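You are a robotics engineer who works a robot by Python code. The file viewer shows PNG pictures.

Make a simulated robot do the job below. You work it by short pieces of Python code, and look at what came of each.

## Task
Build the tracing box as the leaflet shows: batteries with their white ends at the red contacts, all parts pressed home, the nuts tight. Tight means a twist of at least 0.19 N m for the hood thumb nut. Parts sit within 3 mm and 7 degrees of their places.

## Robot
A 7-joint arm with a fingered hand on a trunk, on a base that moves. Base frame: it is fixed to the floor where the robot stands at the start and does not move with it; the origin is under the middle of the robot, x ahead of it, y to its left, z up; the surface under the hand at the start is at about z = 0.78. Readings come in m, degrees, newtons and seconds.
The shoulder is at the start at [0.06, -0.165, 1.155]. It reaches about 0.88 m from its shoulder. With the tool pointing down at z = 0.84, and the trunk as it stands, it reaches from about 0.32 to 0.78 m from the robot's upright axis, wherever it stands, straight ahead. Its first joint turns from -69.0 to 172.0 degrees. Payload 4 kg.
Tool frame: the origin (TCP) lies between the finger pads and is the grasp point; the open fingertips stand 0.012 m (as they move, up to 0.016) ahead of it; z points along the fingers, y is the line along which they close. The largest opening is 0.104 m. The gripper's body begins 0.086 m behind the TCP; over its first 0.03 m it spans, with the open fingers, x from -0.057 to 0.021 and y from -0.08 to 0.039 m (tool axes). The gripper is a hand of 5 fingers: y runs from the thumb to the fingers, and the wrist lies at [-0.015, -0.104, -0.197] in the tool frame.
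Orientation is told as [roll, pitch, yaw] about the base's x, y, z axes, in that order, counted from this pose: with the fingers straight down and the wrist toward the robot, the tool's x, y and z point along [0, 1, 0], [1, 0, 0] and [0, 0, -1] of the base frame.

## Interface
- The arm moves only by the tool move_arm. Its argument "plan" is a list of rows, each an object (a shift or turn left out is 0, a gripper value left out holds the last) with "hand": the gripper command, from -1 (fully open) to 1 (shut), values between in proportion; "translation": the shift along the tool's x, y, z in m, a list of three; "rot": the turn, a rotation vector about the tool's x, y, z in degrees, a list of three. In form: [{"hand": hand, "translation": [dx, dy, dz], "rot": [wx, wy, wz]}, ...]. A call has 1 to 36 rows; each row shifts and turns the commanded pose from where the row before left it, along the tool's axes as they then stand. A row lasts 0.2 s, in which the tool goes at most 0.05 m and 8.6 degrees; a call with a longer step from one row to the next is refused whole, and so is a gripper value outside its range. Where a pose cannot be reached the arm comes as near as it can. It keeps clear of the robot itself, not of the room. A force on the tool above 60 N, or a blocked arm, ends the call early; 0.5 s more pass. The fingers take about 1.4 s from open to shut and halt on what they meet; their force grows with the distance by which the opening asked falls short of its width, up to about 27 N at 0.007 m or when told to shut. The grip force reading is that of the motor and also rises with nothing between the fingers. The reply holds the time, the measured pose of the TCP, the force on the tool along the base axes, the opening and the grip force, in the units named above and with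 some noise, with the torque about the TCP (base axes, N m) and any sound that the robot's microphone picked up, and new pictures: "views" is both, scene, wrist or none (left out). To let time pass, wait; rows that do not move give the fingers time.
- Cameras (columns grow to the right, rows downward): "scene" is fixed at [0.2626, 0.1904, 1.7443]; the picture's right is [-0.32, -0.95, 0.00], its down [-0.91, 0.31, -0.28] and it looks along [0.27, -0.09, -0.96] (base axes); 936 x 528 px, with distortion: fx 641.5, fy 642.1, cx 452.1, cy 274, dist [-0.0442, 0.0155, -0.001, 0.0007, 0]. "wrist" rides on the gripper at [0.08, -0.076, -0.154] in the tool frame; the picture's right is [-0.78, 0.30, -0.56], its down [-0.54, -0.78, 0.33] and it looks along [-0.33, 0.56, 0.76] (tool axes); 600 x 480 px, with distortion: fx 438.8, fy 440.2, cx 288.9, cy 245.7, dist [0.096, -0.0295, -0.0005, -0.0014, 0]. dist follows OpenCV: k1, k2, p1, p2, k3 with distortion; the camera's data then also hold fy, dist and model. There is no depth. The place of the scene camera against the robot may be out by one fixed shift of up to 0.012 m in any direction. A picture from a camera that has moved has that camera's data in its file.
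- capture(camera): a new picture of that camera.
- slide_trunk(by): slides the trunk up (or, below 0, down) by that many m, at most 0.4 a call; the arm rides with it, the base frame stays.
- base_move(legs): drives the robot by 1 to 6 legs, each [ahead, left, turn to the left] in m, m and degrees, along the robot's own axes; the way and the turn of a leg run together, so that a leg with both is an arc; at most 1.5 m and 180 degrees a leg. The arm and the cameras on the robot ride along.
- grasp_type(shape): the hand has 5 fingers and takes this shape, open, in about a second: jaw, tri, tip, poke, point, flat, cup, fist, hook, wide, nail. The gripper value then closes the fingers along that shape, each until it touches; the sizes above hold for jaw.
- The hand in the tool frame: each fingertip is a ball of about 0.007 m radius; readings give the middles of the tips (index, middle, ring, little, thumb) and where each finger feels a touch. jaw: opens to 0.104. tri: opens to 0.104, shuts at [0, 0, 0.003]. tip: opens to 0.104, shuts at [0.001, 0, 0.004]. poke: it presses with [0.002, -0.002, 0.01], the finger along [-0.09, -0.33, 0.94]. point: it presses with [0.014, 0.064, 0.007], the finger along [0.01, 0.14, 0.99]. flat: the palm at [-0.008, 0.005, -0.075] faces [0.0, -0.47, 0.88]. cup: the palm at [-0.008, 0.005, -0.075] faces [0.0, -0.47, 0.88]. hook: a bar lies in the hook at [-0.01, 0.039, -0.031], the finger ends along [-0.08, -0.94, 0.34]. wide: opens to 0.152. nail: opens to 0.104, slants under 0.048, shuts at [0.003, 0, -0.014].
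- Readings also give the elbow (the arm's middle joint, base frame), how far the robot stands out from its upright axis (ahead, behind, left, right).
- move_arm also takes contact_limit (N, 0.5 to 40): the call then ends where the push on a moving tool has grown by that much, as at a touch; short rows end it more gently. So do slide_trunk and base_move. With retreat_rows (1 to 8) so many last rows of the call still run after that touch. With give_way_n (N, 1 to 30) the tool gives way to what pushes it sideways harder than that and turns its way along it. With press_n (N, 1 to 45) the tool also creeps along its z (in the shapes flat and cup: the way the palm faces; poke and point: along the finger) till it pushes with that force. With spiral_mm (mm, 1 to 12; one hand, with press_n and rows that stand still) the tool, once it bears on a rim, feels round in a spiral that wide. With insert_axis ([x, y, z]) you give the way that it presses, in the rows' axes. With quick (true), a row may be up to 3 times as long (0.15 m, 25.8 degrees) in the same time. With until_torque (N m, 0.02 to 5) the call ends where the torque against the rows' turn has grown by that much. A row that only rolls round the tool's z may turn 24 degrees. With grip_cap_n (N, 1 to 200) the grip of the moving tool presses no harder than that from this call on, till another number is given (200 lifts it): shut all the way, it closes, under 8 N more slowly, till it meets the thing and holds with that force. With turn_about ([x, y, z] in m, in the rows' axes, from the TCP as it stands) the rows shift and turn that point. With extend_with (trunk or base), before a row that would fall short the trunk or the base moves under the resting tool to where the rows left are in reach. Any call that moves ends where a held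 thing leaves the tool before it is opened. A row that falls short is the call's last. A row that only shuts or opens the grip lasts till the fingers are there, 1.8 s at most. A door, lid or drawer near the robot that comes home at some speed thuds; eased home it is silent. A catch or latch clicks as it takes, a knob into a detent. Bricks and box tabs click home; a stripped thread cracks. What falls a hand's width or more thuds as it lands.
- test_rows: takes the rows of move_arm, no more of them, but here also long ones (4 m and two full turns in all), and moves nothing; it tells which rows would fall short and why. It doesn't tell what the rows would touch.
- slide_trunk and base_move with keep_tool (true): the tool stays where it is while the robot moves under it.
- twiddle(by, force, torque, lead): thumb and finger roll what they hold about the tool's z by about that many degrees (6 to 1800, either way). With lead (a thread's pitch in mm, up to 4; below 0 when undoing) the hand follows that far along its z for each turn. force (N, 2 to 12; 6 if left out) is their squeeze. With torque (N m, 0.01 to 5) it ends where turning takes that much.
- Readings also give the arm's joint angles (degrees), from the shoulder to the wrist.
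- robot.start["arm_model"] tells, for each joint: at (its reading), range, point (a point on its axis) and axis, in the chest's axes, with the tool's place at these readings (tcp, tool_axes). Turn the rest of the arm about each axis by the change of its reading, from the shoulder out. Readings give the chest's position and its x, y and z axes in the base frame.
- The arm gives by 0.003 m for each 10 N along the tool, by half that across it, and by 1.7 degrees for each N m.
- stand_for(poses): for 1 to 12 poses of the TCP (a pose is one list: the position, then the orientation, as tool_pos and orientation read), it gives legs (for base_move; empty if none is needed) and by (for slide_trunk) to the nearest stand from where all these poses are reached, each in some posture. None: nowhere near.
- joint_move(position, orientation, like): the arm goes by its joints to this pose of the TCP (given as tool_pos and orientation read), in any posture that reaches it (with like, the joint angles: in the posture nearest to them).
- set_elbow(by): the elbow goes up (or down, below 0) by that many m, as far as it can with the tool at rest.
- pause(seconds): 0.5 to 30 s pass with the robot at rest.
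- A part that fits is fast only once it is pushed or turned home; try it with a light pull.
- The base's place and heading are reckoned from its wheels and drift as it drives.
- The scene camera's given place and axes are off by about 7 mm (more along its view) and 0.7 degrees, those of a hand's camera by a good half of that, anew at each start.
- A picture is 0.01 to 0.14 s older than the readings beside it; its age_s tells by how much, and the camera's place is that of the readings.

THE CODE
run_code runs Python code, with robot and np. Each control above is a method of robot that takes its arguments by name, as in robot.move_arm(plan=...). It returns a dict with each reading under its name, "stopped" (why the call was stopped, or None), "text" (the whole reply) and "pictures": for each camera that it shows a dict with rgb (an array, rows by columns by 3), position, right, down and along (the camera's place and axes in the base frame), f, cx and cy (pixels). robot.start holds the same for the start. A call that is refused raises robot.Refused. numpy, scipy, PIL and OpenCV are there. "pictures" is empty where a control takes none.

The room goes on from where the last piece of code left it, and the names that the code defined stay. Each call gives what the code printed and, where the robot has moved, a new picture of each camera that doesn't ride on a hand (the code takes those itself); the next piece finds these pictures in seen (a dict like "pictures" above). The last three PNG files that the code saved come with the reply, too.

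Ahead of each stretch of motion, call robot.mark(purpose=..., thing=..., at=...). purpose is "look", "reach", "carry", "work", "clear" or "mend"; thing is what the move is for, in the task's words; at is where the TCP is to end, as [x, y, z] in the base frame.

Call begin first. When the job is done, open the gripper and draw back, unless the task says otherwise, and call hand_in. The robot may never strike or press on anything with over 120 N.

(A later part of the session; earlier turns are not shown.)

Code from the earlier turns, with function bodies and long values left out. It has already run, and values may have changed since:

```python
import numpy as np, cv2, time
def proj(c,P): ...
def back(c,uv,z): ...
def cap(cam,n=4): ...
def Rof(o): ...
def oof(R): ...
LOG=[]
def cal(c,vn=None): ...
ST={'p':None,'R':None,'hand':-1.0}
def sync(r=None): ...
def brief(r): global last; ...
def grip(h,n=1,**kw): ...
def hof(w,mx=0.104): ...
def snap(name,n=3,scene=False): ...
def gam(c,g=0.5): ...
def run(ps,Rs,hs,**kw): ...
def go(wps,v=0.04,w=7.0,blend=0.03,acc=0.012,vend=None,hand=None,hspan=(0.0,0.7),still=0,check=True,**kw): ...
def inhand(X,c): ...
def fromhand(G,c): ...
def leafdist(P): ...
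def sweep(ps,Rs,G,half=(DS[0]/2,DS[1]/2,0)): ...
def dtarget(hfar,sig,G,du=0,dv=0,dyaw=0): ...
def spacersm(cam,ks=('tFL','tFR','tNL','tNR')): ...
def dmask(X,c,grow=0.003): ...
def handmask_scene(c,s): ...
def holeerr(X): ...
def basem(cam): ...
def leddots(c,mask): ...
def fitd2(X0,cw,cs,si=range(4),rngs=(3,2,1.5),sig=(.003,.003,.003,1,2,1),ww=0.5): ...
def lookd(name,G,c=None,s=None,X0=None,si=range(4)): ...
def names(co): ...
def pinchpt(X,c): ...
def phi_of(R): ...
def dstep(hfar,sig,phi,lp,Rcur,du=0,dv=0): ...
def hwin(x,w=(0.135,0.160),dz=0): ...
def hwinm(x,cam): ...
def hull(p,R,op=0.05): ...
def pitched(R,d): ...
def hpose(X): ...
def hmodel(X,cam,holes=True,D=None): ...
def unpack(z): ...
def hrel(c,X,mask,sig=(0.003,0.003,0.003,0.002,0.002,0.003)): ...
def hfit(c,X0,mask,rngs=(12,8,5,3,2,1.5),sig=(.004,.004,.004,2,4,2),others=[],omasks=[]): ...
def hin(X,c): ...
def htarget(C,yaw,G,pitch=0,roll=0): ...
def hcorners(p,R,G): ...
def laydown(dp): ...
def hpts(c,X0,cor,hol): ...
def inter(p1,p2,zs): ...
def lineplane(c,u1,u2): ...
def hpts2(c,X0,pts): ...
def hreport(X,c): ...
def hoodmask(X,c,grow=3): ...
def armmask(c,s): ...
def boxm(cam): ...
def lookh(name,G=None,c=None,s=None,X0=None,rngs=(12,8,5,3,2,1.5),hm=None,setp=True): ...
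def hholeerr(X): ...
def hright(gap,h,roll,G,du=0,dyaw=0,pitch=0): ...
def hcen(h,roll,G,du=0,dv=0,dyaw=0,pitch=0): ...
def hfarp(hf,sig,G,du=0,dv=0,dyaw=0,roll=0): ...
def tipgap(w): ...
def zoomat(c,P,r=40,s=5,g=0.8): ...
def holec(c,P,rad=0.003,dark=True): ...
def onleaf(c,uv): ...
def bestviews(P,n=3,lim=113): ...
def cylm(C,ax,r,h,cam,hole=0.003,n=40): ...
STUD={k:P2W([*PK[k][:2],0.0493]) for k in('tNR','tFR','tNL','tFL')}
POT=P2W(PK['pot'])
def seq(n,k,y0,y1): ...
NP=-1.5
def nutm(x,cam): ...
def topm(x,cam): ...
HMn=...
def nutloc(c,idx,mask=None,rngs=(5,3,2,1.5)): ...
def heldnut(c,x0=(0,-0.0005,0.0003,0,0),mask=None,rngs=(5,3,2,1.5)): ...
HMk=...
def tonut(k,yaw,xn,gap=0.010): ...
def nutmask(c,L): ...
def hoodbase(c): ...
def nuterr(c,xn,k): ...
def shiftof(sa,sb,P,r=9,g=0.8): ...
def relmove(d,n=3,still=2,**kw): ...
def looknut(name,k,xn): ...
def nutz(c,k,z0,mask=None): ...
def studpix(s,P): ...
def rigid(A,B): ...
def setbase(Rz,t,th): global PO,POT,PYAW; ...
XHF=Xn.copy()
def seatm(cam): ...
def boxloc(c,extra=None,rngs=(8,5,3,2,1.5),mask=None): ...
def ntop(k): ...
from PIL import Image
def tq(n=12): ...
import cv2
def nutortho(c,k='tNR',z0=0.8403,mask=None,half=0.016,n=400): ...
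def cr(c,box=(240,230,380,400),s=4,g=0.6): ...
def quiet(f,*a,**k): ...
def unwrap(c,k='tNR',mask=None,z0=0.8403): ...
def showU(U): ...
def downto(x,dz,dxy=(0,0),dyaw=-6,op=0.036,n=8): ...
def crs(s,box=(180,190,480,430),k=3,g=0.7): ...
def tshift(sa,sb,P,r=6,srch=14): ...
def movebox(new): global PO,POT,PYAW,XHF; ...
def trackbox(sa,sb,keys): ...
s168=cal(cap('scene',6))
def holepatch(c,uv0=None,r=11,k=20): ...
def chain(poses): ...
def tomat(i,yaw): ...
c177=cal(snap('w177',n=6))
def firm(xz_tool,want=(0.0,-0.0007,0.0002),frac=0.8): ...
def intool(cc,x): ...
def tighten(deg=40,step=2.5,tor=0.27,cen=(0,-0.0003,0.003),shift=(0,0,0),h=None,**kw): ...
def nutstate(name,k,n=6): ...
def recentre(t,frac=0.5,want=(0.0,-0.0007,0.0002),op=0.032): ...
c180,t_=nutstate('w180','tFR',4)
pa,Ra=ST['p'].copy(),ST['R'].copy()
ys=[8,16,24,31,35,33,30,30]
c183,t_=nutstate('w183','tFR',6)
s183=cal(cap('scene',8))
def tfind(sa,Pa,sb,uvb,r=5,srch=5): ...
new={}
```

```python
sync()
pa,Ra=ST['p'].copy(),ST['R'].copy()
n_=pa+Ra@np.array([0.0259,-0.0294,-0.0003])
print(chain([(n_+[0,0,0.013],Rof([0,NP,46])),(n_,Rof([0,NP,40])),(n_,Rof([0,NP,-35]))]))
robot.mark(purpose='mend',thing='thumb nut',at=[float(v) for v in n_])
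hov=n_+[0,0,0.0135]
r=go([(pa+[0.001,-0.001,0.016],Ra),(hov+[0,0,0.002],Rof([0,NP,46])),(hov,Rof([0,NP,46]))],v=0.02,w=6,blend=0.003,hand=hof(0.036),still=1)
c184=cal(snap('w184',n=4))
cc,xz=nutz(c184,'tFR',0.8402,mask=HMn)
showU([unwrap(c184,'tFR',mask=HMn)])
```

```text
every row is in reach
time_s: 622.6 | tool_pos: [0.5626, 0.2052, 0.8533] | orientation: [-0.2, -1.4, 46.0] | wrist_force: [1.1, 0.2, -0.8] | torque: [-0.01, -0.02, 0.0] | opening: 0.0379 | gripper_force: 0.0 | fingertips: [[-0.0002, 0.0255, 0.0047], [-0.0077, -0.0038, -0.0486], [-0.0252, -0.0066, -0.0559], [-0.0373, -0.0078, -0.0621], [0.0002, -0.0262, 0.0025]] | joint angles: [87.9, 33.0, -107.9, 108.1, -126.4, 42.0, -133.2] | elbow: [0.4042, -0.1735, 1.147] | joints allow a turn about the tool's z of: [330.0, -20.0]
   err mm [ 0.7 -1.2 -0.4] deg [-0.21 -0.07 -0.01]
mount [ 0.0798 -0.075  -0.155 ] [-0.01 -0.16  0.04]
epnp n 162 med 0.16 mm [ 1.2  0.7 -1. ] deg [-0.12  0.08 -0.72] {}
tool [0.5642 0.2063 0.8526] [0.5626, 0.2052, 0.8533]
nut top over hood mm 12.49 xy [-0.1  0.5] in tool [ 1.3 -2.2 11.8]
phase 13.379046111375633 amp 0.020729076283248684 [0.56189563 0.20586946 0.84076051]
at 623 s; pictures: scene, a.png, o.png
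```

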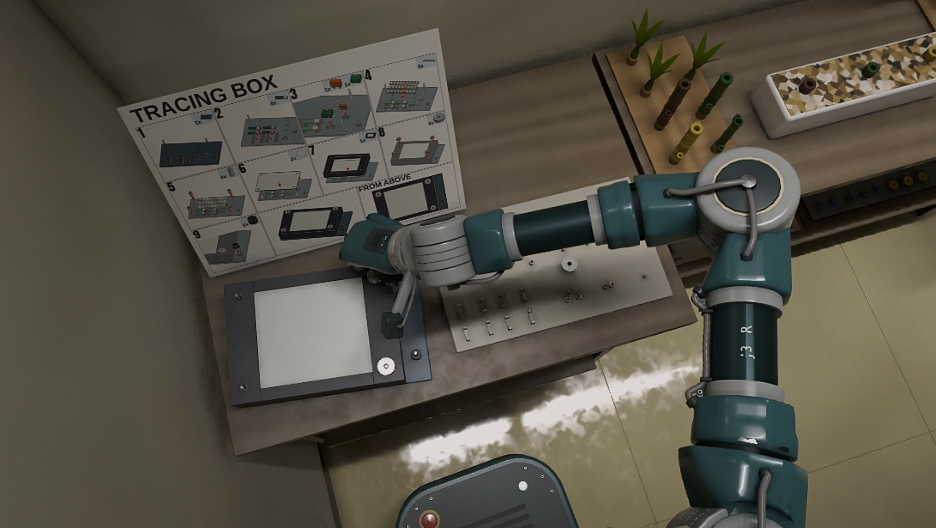

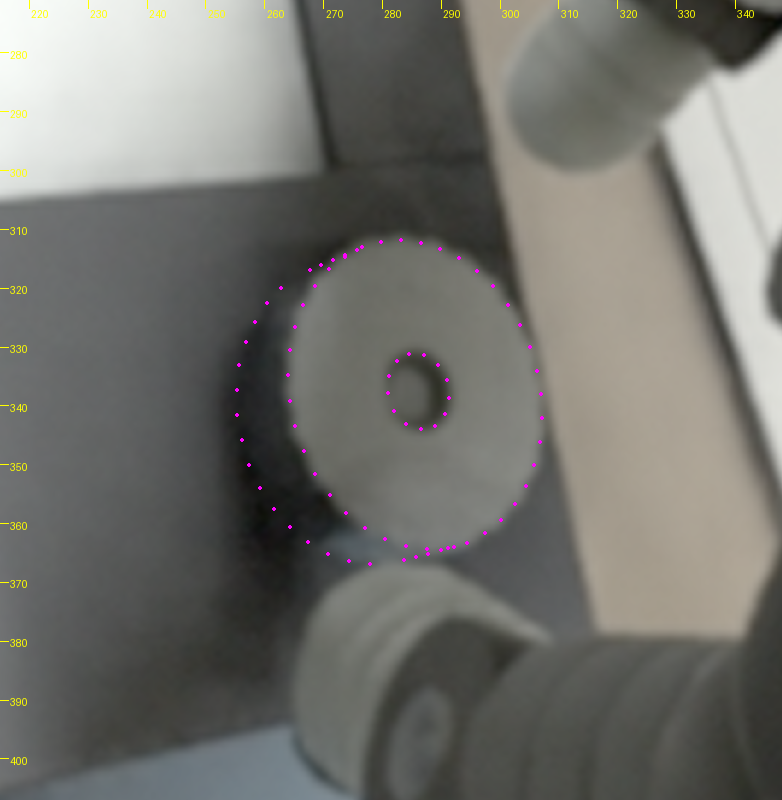

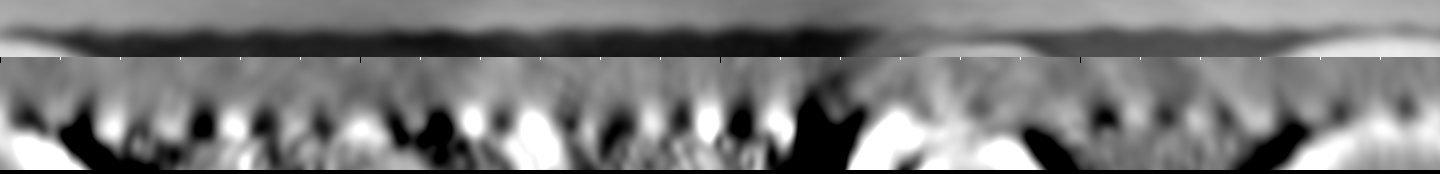

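```python
r=downto(xz,0.0113,(0.0004,-0.0012),dyaw=-6,op=0.036)
c185,t_=nutstate('w185','tFR',4)
```

```text
time_s: 624.6 | tool_pos: [0.5627, 0.2057, 0.8422] | orientation: [0.0, -1.1, 40.0] | wrist_force: [0.3, -0.7, -0.4] | torque: [0.0, -0.01, 0.03] | opening: 0.0379 | gripper_force: 0.0 | fingertips: [[-0.0002, 0.0255, 0.0047], [-0.0077, -0.0038, -0.0486], [-0.0252, -0.0066, -0.0559], [-0.0373, -0.0078, -0.0621], [0.0002, -0.0262, 0.0025]] | joint angles: [85.1, 32.4, -106.5, 108.7, -132.6, 46.7, -124.6] | elbow: [0.4061, -0.1693, 1.1342] | joints allow a turn about the tool's z of: [330.0, -20.0]
   err mm [1.  0.9 0.2] deg [-0.04  0.36  0.  ]
mount [ 0.0799 -0.0766 -0.1524] [-0.11  0.06  0.16]
epnp n 141 med 0.22 mm [-0.6  1.2  0.9] deg [-0.32  0.1   0.54] {}
tool [0.5616 0.2059 0.8412] [0.5627, 0.2057, 0.8422]
nut top over hood mm 12.05 xy [-0.1  0.3] in tool [-0.3  0.1  0.8]
phase 13.327531298735632 amp 0.01911645597328381 [0.56192419 0.20571765 0.84032642]
T about nut 0.030 F tool [-0.7 -0.2  0.4] G 0.0 stopped None
at 625 s; pictures: scene, a.png, o.png
```

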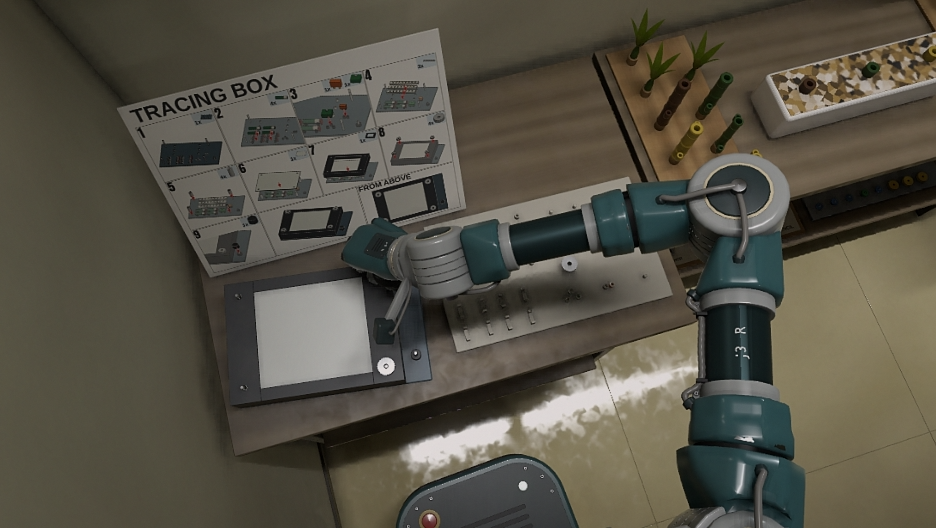

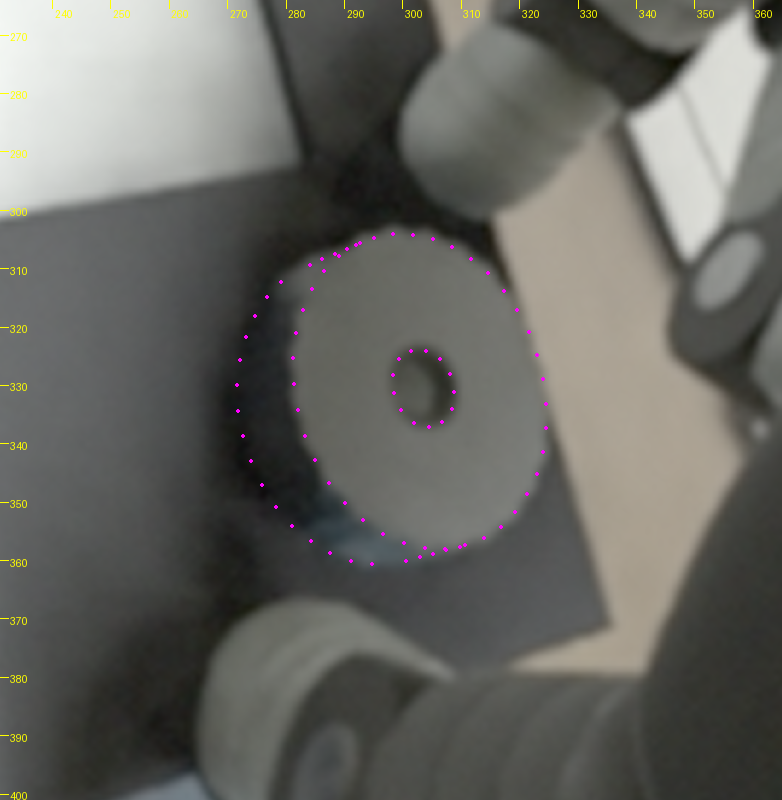

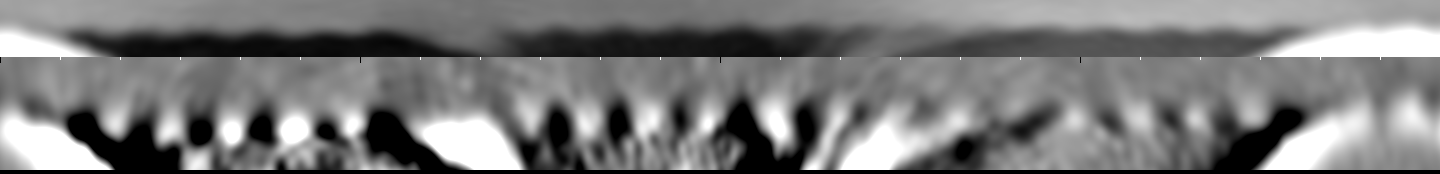

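```python
HG=1
def gstate():
    f=np.array(last['fingertips'])*1000; R=Rof(last['orientation']); F=R.T@np.array(last['wrist_force'])
    return dict(D=round(float(np.hypot(*(f[0,:2]-f[4,:2]))),1),xi=f[0,0],xt=f[4,0],F=F.round(1),T=last['torque'][2],G=last['gripper_force'],yaw=last['orientation'][2],t=last['time_s'],stopped=last['stopped'])
def bad(g): return g['D']<29.5 or abs(g['xi'])>5.5 or abs(g['xt'])>6.5 or abs(g['F'][0])>7
SEQ=[]
def rec(name):
    g=gstate(); c=quiet(snap,name,n=4); SEQ.append((g,c)); print(g); return g
def analyse(seq,k):
    Us=[]
    for g,c in seq:
        c=cal(c); cc,x=quiet(nutz,c,k,0.8402,mask=HMk); u=unwrap(c,k,mask=HMk); Us.append(u)
        print('yaw',g['yaw'],'T',g['T'],'nut in tool',(intool(cc,x)*1000).round(1),'xi,xt',g['xi'],g['xt'],'F',g['F'])
    showU(Us)
    Image.fromarray(np.hstack([cr(c,(260,280,350,390),4) for g,c in seq])).save('w.png')
robot.mark(purpose='work',thing='thumb nut',at=[float(v) for v in ntop('tFR')])
sync()
quiet(grip,1,3,grip_cap_n=200); g=rec('w186')
for i,d in enumerate([10,8,8]):
    if bad(g) or g['T']>=0.2: break
    quiet(tighten,d,d/3,0.24-max(g['T'],0),cen=(0,-0.0002,0.003)); g=rec('w186%d'%i)
if bad(g):
    print('BAD -> open'); sync(); grip(hof(0.036),1)
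analyse(SEQ,'tFR')
```

```text
{'D': 32.1, 'xi': np.float64(0.1), 'xt': np.float64(0.7), 'F': array([ 0.4,  0.8, -0.6]), 'T': 0.0, 'G': 27.0, 'yaw': 40.0, 't': 626.4, 'stopped': None}
{'D': 32.3, 'xi': np.float64(0.1), 'xt': np.float64(-2.7), 'F': array([ 0. , -1.8, -1.3]), 'T': 0.05, 'G': 27.0, 'yaw': 30.3, 't': 627.4, 'stopped': None}
{'D': 32.6, 'xi': np.float64(0.1), 'xt': np.float64(-0.1), 'F': array([-0.1, -0.3, -0.6]), 'T': 0.09, 'G': 26.9, 'yaw': 22.2, 't': 628.2, 'stopped': None}
{'D': 32.0, 'xi': np.float64(1.1), 'xt': np.float64(-0.1), 'F': array([1.6, 1.4, 0.7]), 'T': 0.14, 'G': 26.9, 'yaw': 14.2, 't': 629.1, 'stopped': None}
yaw 40.0 T 0.0 nut in tool [-0.1 -0.1  0.6] xi,xt 0.1 0.7 F [ 0.4  0.8 -0.6]
yaw 30.3 T 0.05 nut in tool [-1.5 -0.1  0.6] xi,xt 0.1 -2.7 F [ 0.  -1.8 -1.3]
yaw 22.2 T 0.09 nut in tool [-0.8  0.1  1.2] xi,xt 0.1 -0.1 F [-0.1 -0.3 -0.6]
yaw 14.2 T 0.14 nut in tool [-0.7  0.3  1.8] xi,xt 1.1 -0.1 F [1.6 1.4 0.7]
phase 13.544669122058442 amp 0.008447120733583396 [0.56198026 0.20587619 0.84036168]
phase 12.708918760036923 amp 0.008834386678708882 [0.56202934 0.2057684  0.84033778]
phase 2.0445930678198962 amp 0.009429885439474373 [0.56212172 0.2057525  0.84023109]
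phase 9.226253218652847 amp 0.013662617297254136 [0.56210916 0.20572122 0.83998829]
at 629 s; pictures: scene, a.png, o.png, w.png
```

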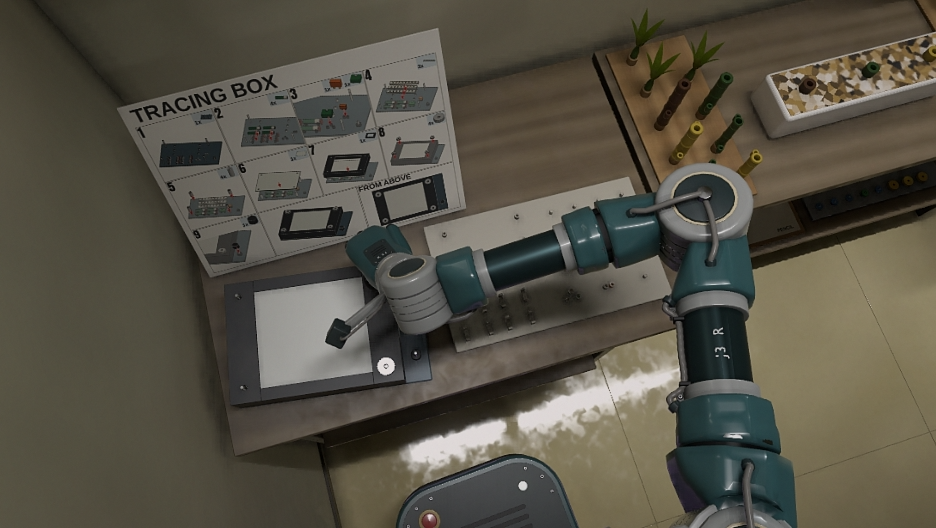

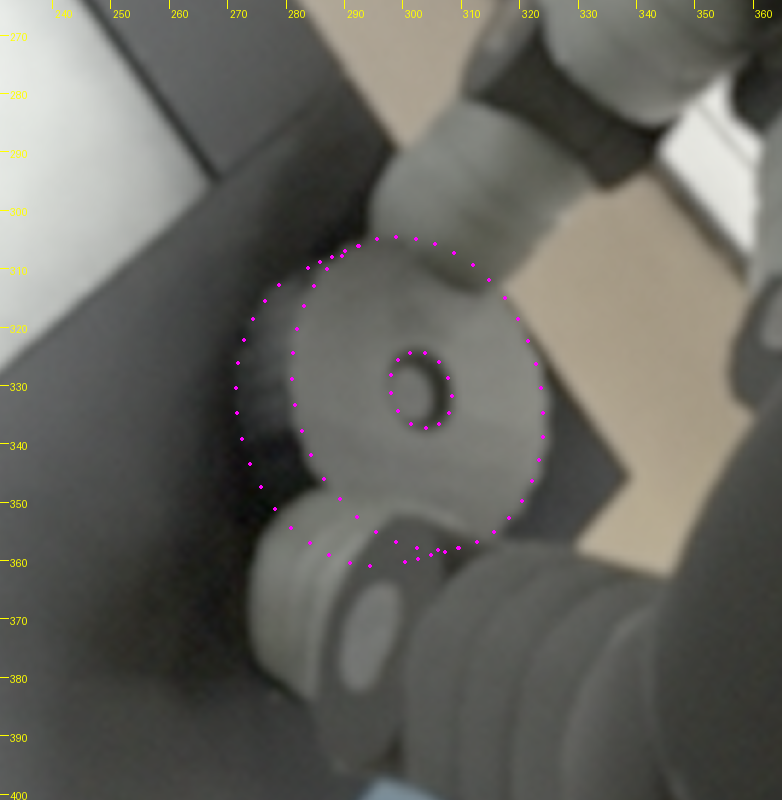

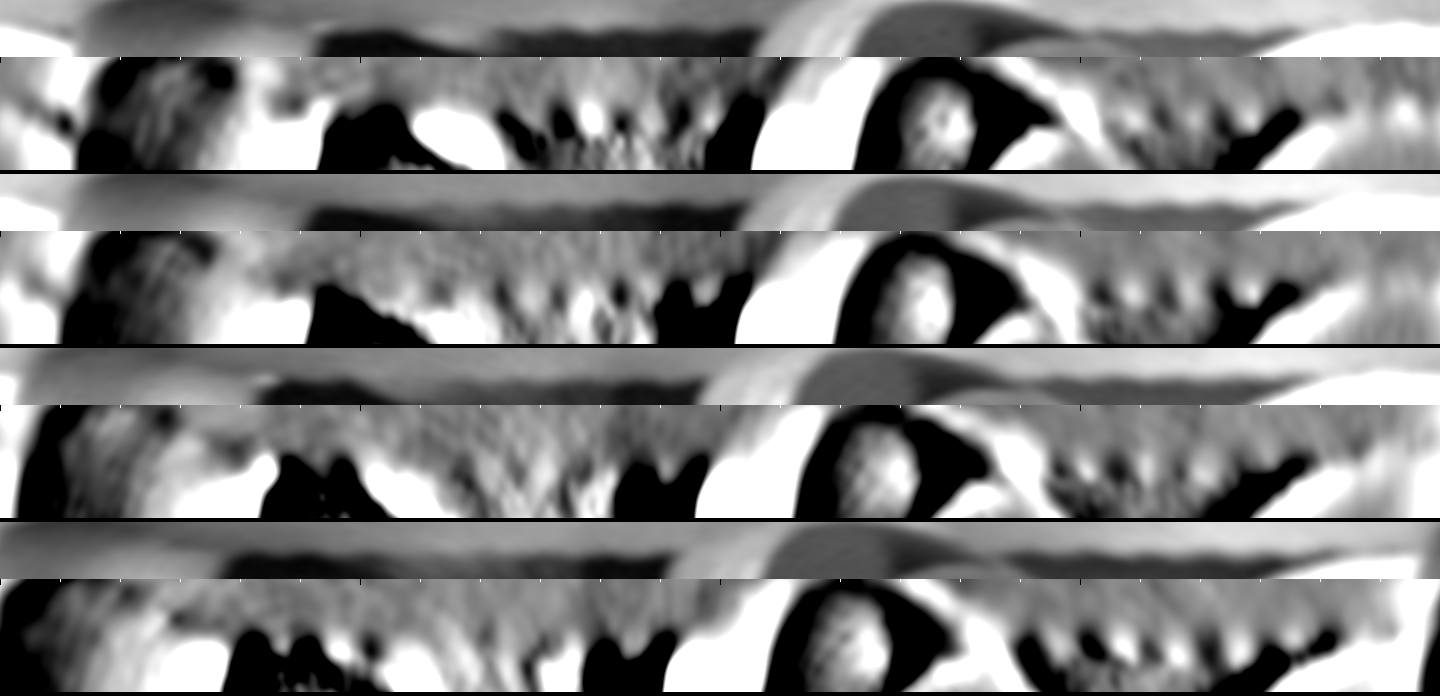

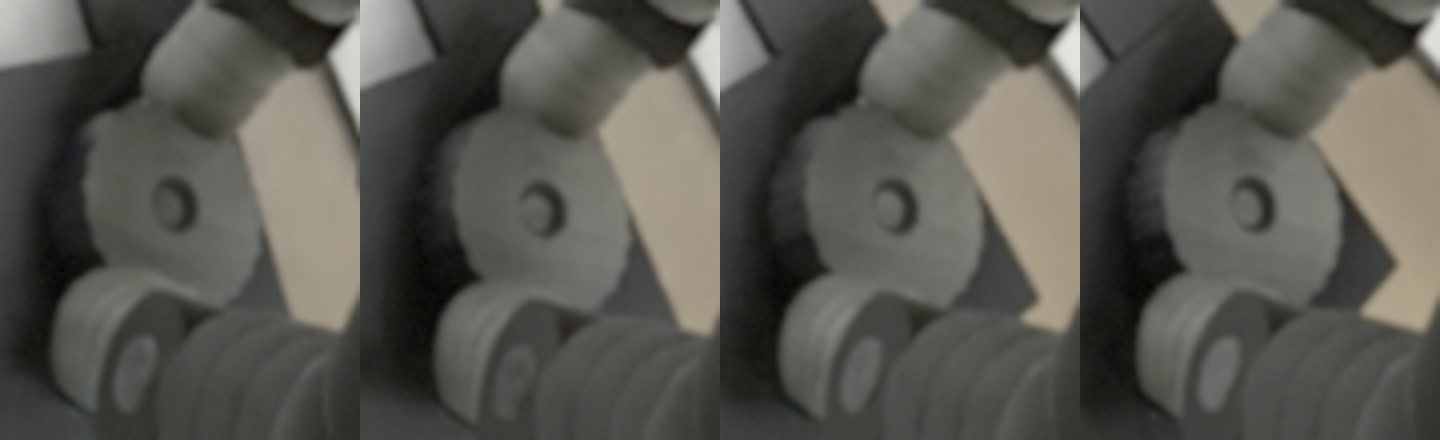

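```python
g=SEQ[-1][0]; SEQ=SEQ[-1:]
for i,d in enumerate([8,8]):
    if bad(g) or g['T']>=0.22: break
    quiet(tighten,d,d/3,max(0.26-max(g['T'],0),0.04),cen=(-0.0005,0.0,0.003),shift=(0,0,-0.0005)); g=rec('w187%d'%i)
if bad(g):
    print('BAD -> open'); sync(); grip(hof(0.036),1)
analyse(SEQ,'tFR')
```

```text
{'D': 32.0, 'xi': np.float64(1.2), 'xt': np.float64(-0.1), 'F': array([1.5, 0.3, 0.3]), 'T': 0.16, 'G': 27.1, 'yaw': 6.4, 't': 630.0, 'stopped': None}
{'D': 32.4, 'xi': np.float64(1.2), 'xt': np.float64(0.0), 'F': array([-0.2, -0.8, -2. ]), 'T': 0.1, 'G': 27.2, 'yaw': -1.8, 't': 631.1, 'stopped': None}
yaw 14.2 T 0.14 nut in tool [-0.7  0.3  1.8] xi,xt 1.1 -0.1 F [1.6 1.4 0.7]
yaw 6.4 T 0.16 nut in tool [-1.5  1.   2.8] xi,xt 1.2 -0.1 F [1.5 0.3 0.3]
yaw -1.8 T 0.1 nut in tool [-0.8  1.1  2.5] xi,xt 1.2 0.0 F [-0.2 -0.8 -2. ]
phase 9.226252620260688 amp 0.013662619681854326 [0.56210916 0.20572122 0.83998829]
phase 3.9872751682883365 amp 0.015087528249987794 [0.56210066 0.20567052 0.83995315]
phase 6.79502884479951 amp 0.01581093255052967 [0.56227885 0.20579739 0.83994531]
at 631 s; pictures: scene, a.png, o.png, w.png
```

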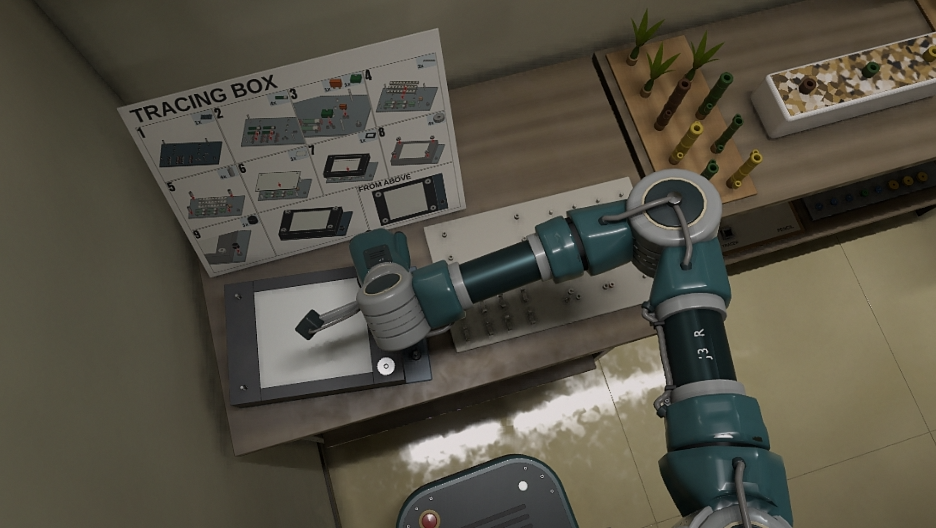

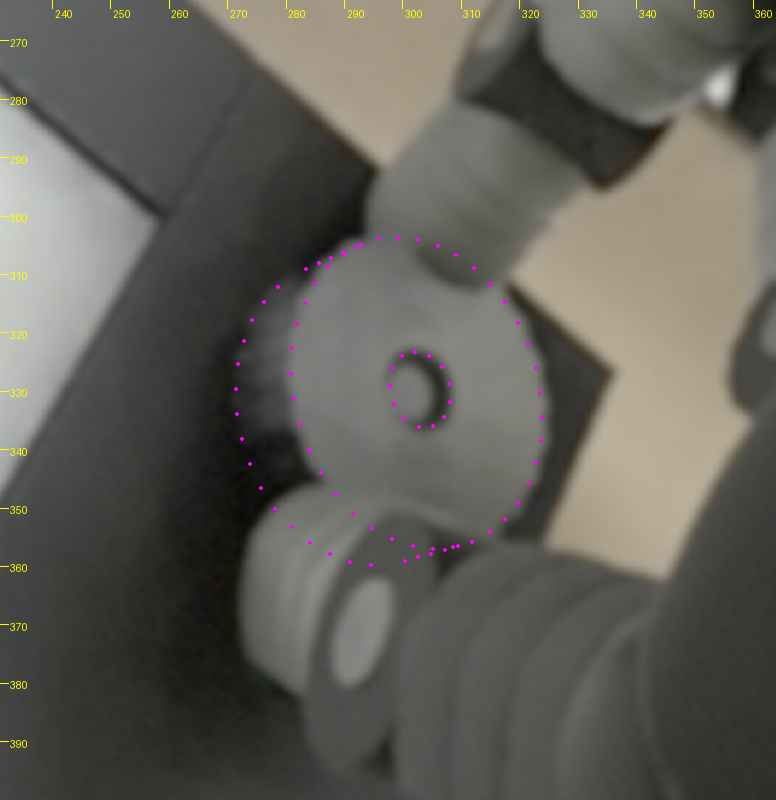

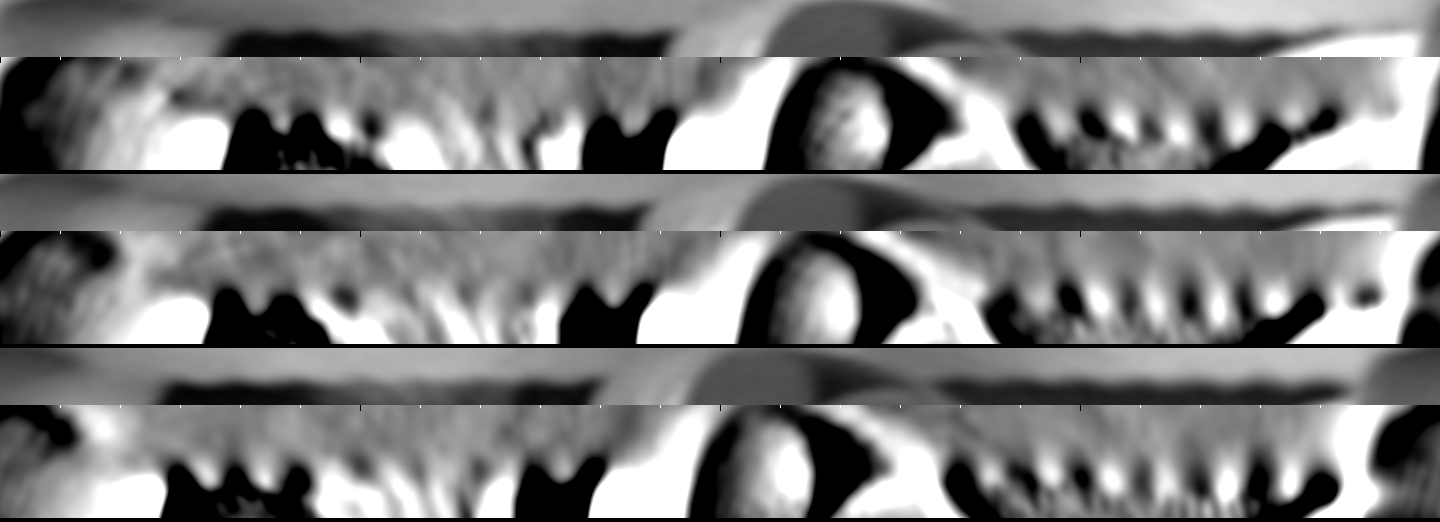

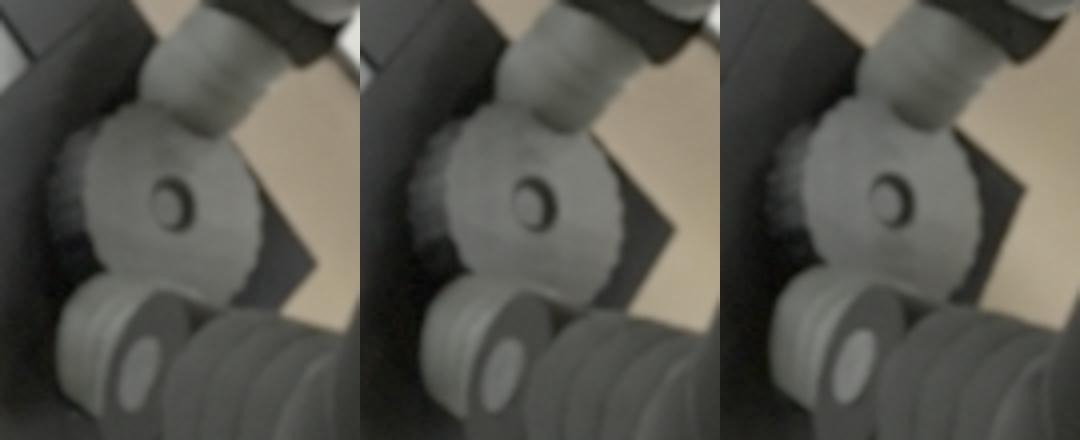

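```python
def ratchet(t,yaw,want=(0.0003,-0.0005,-0.0003),frac=(0.7,0.7,1.0),op=0.036,over=4):
    sync()
    quiet(grip,hof(op),1)
    g=gstate()
    if np.abs(g['F']).max()>3: print('force after opening',g); return
    sync()
    pa,Ra=ST['p'].copy(),ST['R'].copy()
    y0=oof(Ra)[2]
    pb=pa+Ra@((np.array(t)-np.array(want))*np.array(frac))
    n=max(2,int(np.ceil((yaw+over-y0)/8)))
    ys=list(np.linspace(y0,yaw+over,n+1)[1:])+[yaw+over/2,yaw,yaw]
    fr=np.minimum(1,np.arange(1,len(ys)+1)/(n+1))
    return run([pa+(pb-pa)*f for f in fr],[Rof([0,NP,y]) for y in ys],[hof(op)]*len(ys),contact_limit=4)
r=ratchet((-0.0008,0.0011,0.0025),36)
c188,t_=nutstate('w188','tFR',4)
```

```text
time_s: 635.2 | tool_pos: [0.5617, 0.2047, 0.8404] | orientation: [0.1, -1.1, 35.9] | wrist_force: [0.2, 0.2, 2.8] | torque: [-0.05, 0.08, 0.02] | opening: 0.0376 | gripper_force: 0.1 | fingertips: [[-0.0005, 0.0254, 0.0037], [-0.0086, -0.0045, -0.0484], [-0.0252, -0.0083, -0.0564], [-0.0372, -0.008, -0.0616], [0.0, -0.0266, 0.0031]] | joint angles: [83.5, 32.2, -105.2, 109.3, -135.8, 50.2, -119.7] | elbow: [0.4049, -0.1694, 1.1256] | joints allow a turn about the tool's z of: [320.0, -30.0]
   err mm [-2.8 -0.1  3.4] deg [-0.15  0.38 -0.1 ]
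mount [ 0.0811 -0.0757 -0.1541] [0.03 0.16 0.01]
epnp n 133 med 0.12 mm [ 0.6 -0.5 -0.7] deg [-0.27  0.06  0.14] {}
tool [0.5622 0.205  0.8399] [0.5617, 0.2047, 0.8404]
nut top over hood mm 12.04 xy [-0.   0.5] in tool [ 0.9  0.4 -0.4]
phase 5.778544603827346 amp 0.021703638135486994 [0.56200047 0.20588585 0.84032185]
T about nut 0.020 F tool [ 0.   0.3 -2.8] G 0.1 stopped None
at 635 s; pictures: scene, a.png, o.png
```

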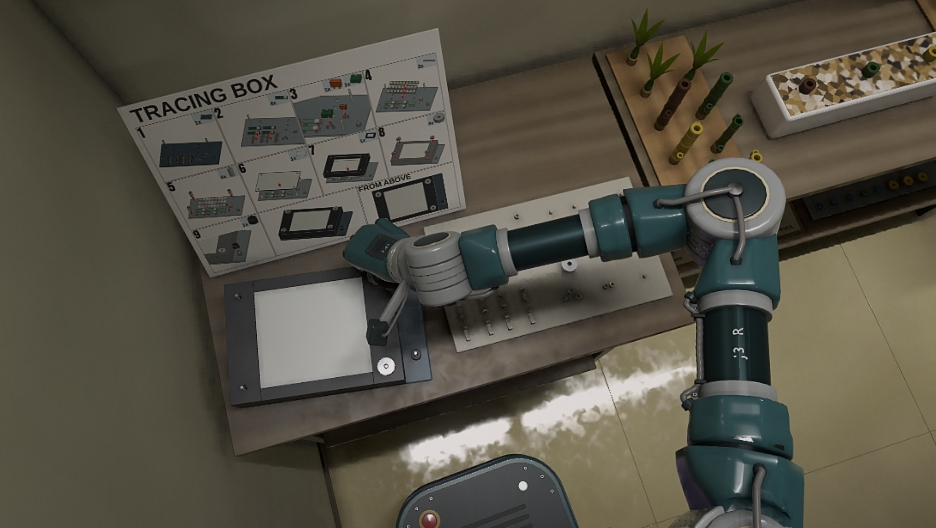

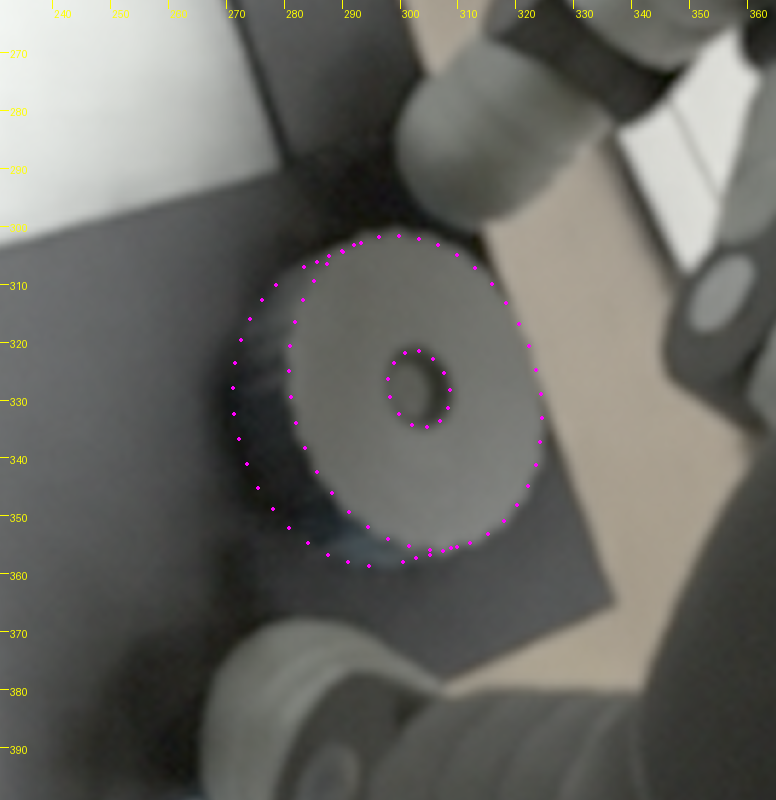

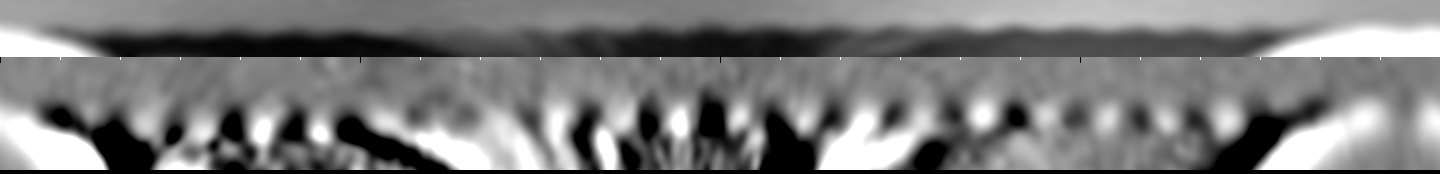

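```python
sync()
pa,Ra=ST['p'].copy(),ST['R'].copy()
pb=pa+[0,0,0.0006]
quiet(run,[pb]*3,[Ra]*3,[1]*3,grip_cap_n=200)
SEQ=[]; g=rec('w189')
if g['G']<25: quiet(grip,1,2); g=rec('w189b')
if not bad(g):
    quiet(tighten,30,3,0.225,cen=(0.0005,0.0,0.003)); g=rec('w190')
if bad(g):
    print('BAD -> open'); sync(); grip(hof(0.036),1)
analyse(SEQ,'tFR')
```

```text
{'D': 26.2, 'xi': np.float64(2.2), 'xt': np.float64(-3.0), 'F': array([ 1.4,  2.2, -0.2]), 'T': 0.04, 'G': 26.6, 'yaw': 35.8, 't': 637.2, 'stopped': None}
BAD -> open
time_s: 638.7 | tool_pos: [0.5622, 0.2045, 0.8409] | orientation: [0.0, -1.2, 35.7] | wrist_force: [0.4, -0.5, 2.8] | mean force: [0.56, 0.74, 2.2] | torque: [-0.02, 0.09, 0.02] | opening: 0.0363 | gripper_force: 0.0 | fingertips: [[-0.0002, 0.025, 0.0043], [-0.0077, -0.004, -0.0478], [-0.0253, -0.0071, -0.0548], [-0.0366, -0.0079, -0.0618], [0.0004, -0.0268, 0.0034]] | joint angles: [83.6, 32.3, -105.2, 109.4, -135.7, 50.3, -119.7] | elbow: [0.4069, -0.1705, 1.1244] | joints allow a turn about the tool's z of: [320.0, -30.0]
   err mm [-0.2 -1.1  1.8] deg [-0.2  0.1 -0.1]
yaw 35.8 T 0.04 nut in tool [ 0.4  0.  -0.5] xi,xt 2.2 -3.0 F [ 1.4  2.2 -0.2]
phase 9.816452885267314 amp 0.007779928611725504 [0.56200971 0.2058499  0.84022339]
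at 639 s; pictures: scene, a.png, o.png, w.png
```

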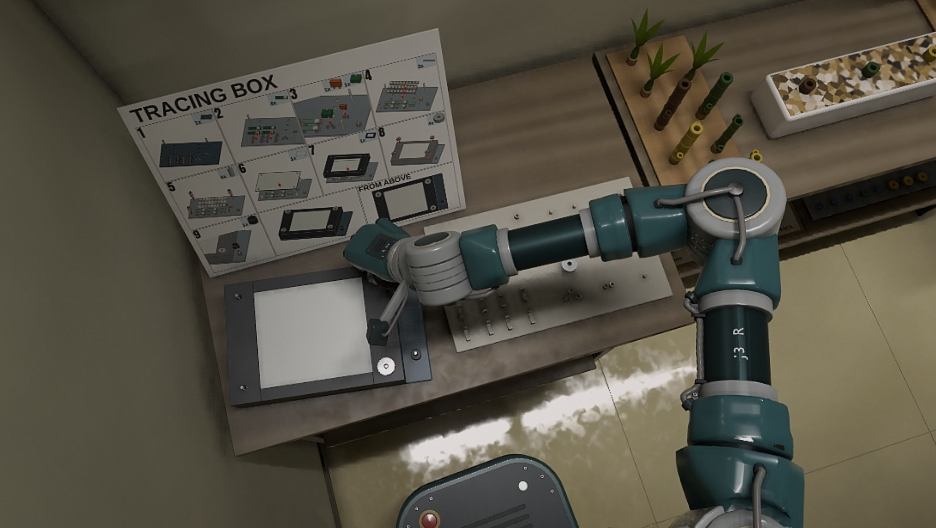

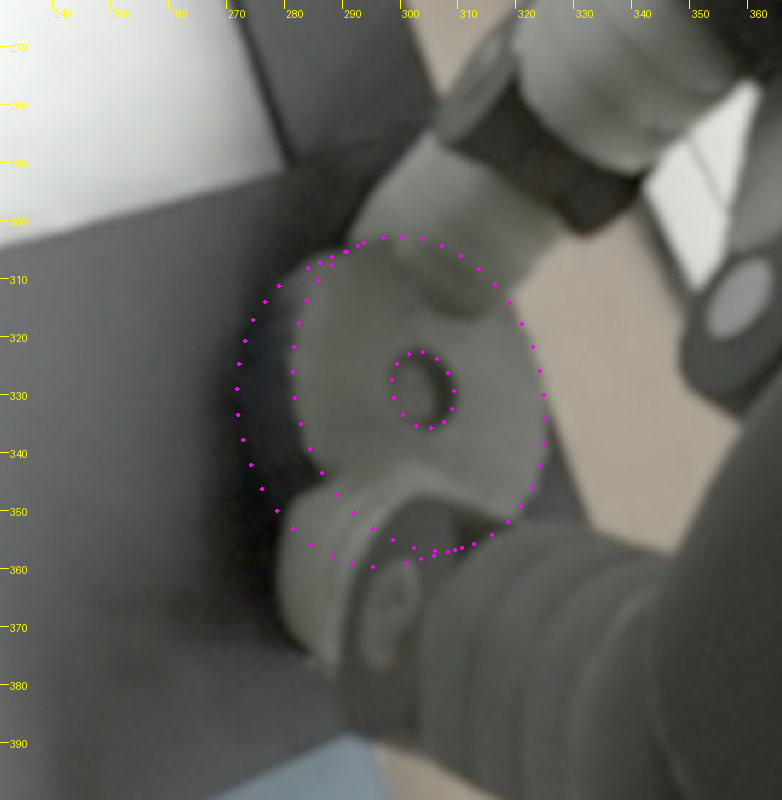

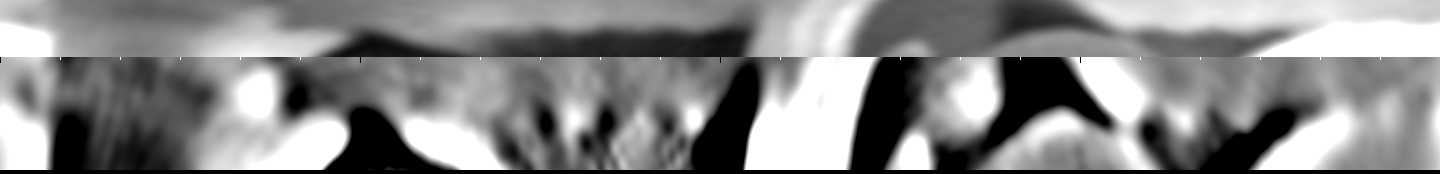

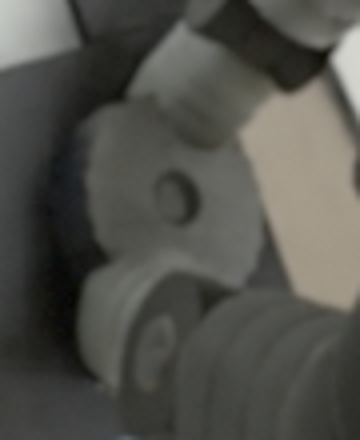

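```python
c190,t_=nutstate('w190b','tFR',4)
sync()
pa,Ra=ST['p'].copy(),ST['R'].copy()
pb=pa+[0,0,0.0008]
ys=[30,22,14,6,1,0,0]
r=run([pb]*len(ys),[Rof([0,NP,y]) for y in ys],[hof(0.036)]*len(ys))
c191,t_=nutstate('w191','tFR',4)
```

```text
mount [ 0.08   -0.0755 -0.1526] [-0.04  0.02 -0.04]
epnp n 132 med 0.13 mm [-0.1 -0.3  0.6] deg [-0.16  0.08  0.12] {}
tool [0.5624 0.2041 0.8399] [0.5622, 0.2045, 0.8409]
nut top over hood mm 12.08 xy [-0.1  0.3] in tool [ 1.6  0.6 -0.4]
phase 5.482528941748682 amp 0.0224461503978371 [0.5619595  0.20571595 0.84035109]
T about nut 0.020 F tool [-0.6  0.1 -2.8] G 0.0 stopped None
time_s: 640.1 | tool_pos: [0.5619, 0.2042, 0.8403] | orientation: [-0.1, -1.3, 0.1] | wrist_force: [0.0, -0.3, 1.6] | torque: [0.03, 0.06, 0.0] | opening: 0.0366 | gripper_force: 0.1 | fingertips: [[-0.0002, 0.025, 0.0043], [-0.009, -0.0038, -0.0473], [-0.0253, -0.0071, -0.0548], [-0.0366, -0.0079, -0.0618], [0.0004, -0.0268, 0.0034]] | joint angles: [78.0, 24.0, -99.6, 109.7, -144.4, 81.4, -85.4] | elbow: [0.4219, -0.1229, 1.094] | joints allow a turn about the tool's z of: [290.0, -60.0]
   err mm [-0.3 -0.3 -1.4] deg [-0.1  0.2  0.1]
mount [ 0.0808 -0.0746 -0.1543] [-0.01  0.02  0.13]
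epnp n 109 med 0.12 mm [-1.1  1.   0.2] deg [-0.05  0.06  0.39] {}
tool [0.562  0.2058 0.8406] [0.5619, 0.2042, 0.8403]
nut top over hood mm 11.92 xy [-0.   0.2] in tool [-0.2 -0.   0.4]
phase 5.583580996927599 amp 0.023405004996870815 [0.56201464 0.2055963  0.84021243]
T about nut 0.000 F tool [-0.3  0.  -1.6] G 0.1 stopped None
at 640 s; pictures: scene, a.png, o.png
```

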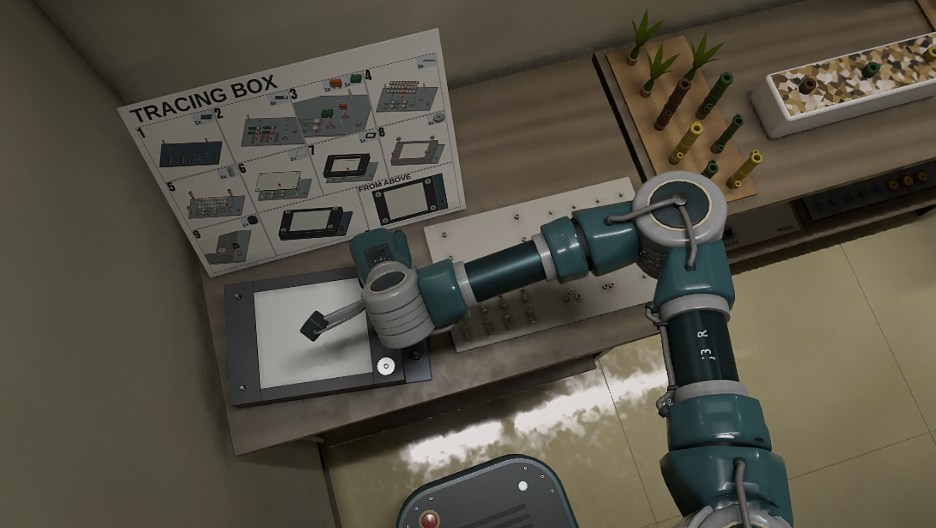

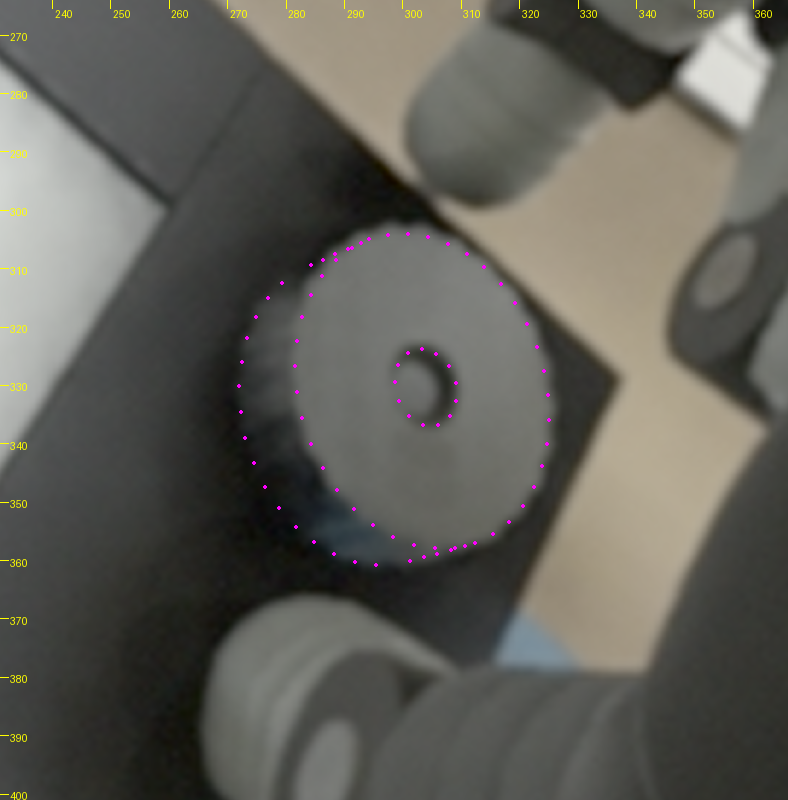

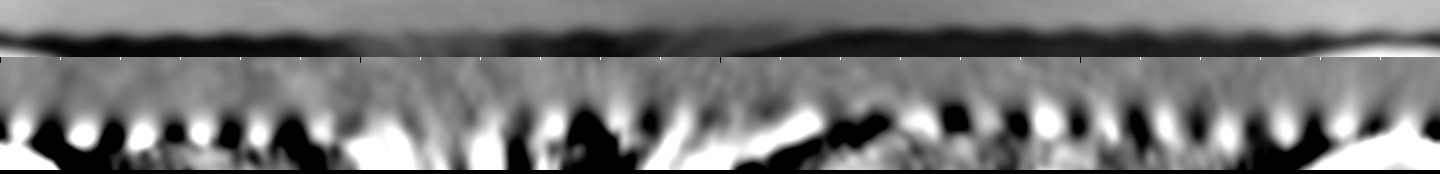

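```python
sync()
pa,Ra=ST['p'].copy(),ST['R'].copy()
pb=pa+[0,0,0.0002]
quiet(run,[pb]*3,[Ra]*3,[1]*3,grip_cap_n=200)
SEQ=[]; g=rec('w192')
if g['G']<25 and not bad(g): quiet(grip,1,2); g=rec('w192b')
if not bad(g):
    quiet(tighten,21,3,0.22,cen=(0.0,0.0,0.003)); g=rec('w193')
if bad(g):
    print('BAD -> open'); sync(); grip(hof(0.036),1)
analyse(SEQ,'tFR')
```

```text
{'D': 8.3, 'xi': np.float64(2.3), 'xt': np.float64(-4.2), 'F': array([-7.1,  6.3, -0.2]), 'T': -0.03, 'G': 26.9, 'yaw': -0.4, 't': 642.0, 'stopped': None}
BAD -> open
time_s: 645.1 | tool_pos: [0.5684, 0.1978, 0.8409] | orientation: [-0.3, -1.7, -0.4] | wrist_force: [-0.6, -0.3, -0.6] | mean force: [1.66, -1.04, 0.56] | torque: [0.01, 0.0, -0.01] | opening: 0.0396 | gripper_force: 0.0 | fingertips: [[-0.0004, 0.0255, 0.0041], [-0.0088, -0.0024, -0.0484], [-0.0249, -0.0072, -0.0561], [-0.0368, -0.008, -0.0618], [0.0, -0.0277, 0.0023]] | joint angles: [78.3, 24.5, -99.7, 109.1, -144.4, 80.9, -85.9] | elbow: [0.4216, -0.128, 1.0997] | joints allow a turn about the tool's z of: [290.0, -60.0]
   err mm [0.6 0.  1.2] deg [-0.1 -0.2 -0. ]
yaw -0.4 T -0.03 nut in tool [  7.6 -10.8   0. ] xi,xt 2.3 -4.2 F [-7.1  6.3 -0.2]
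phase 3.5912000978500984 amp 0.018469348633098695 [0.56213027 0.20556874 0.83985244]
at 645 s; pictures: scene, a.png, o.png, w.png
```

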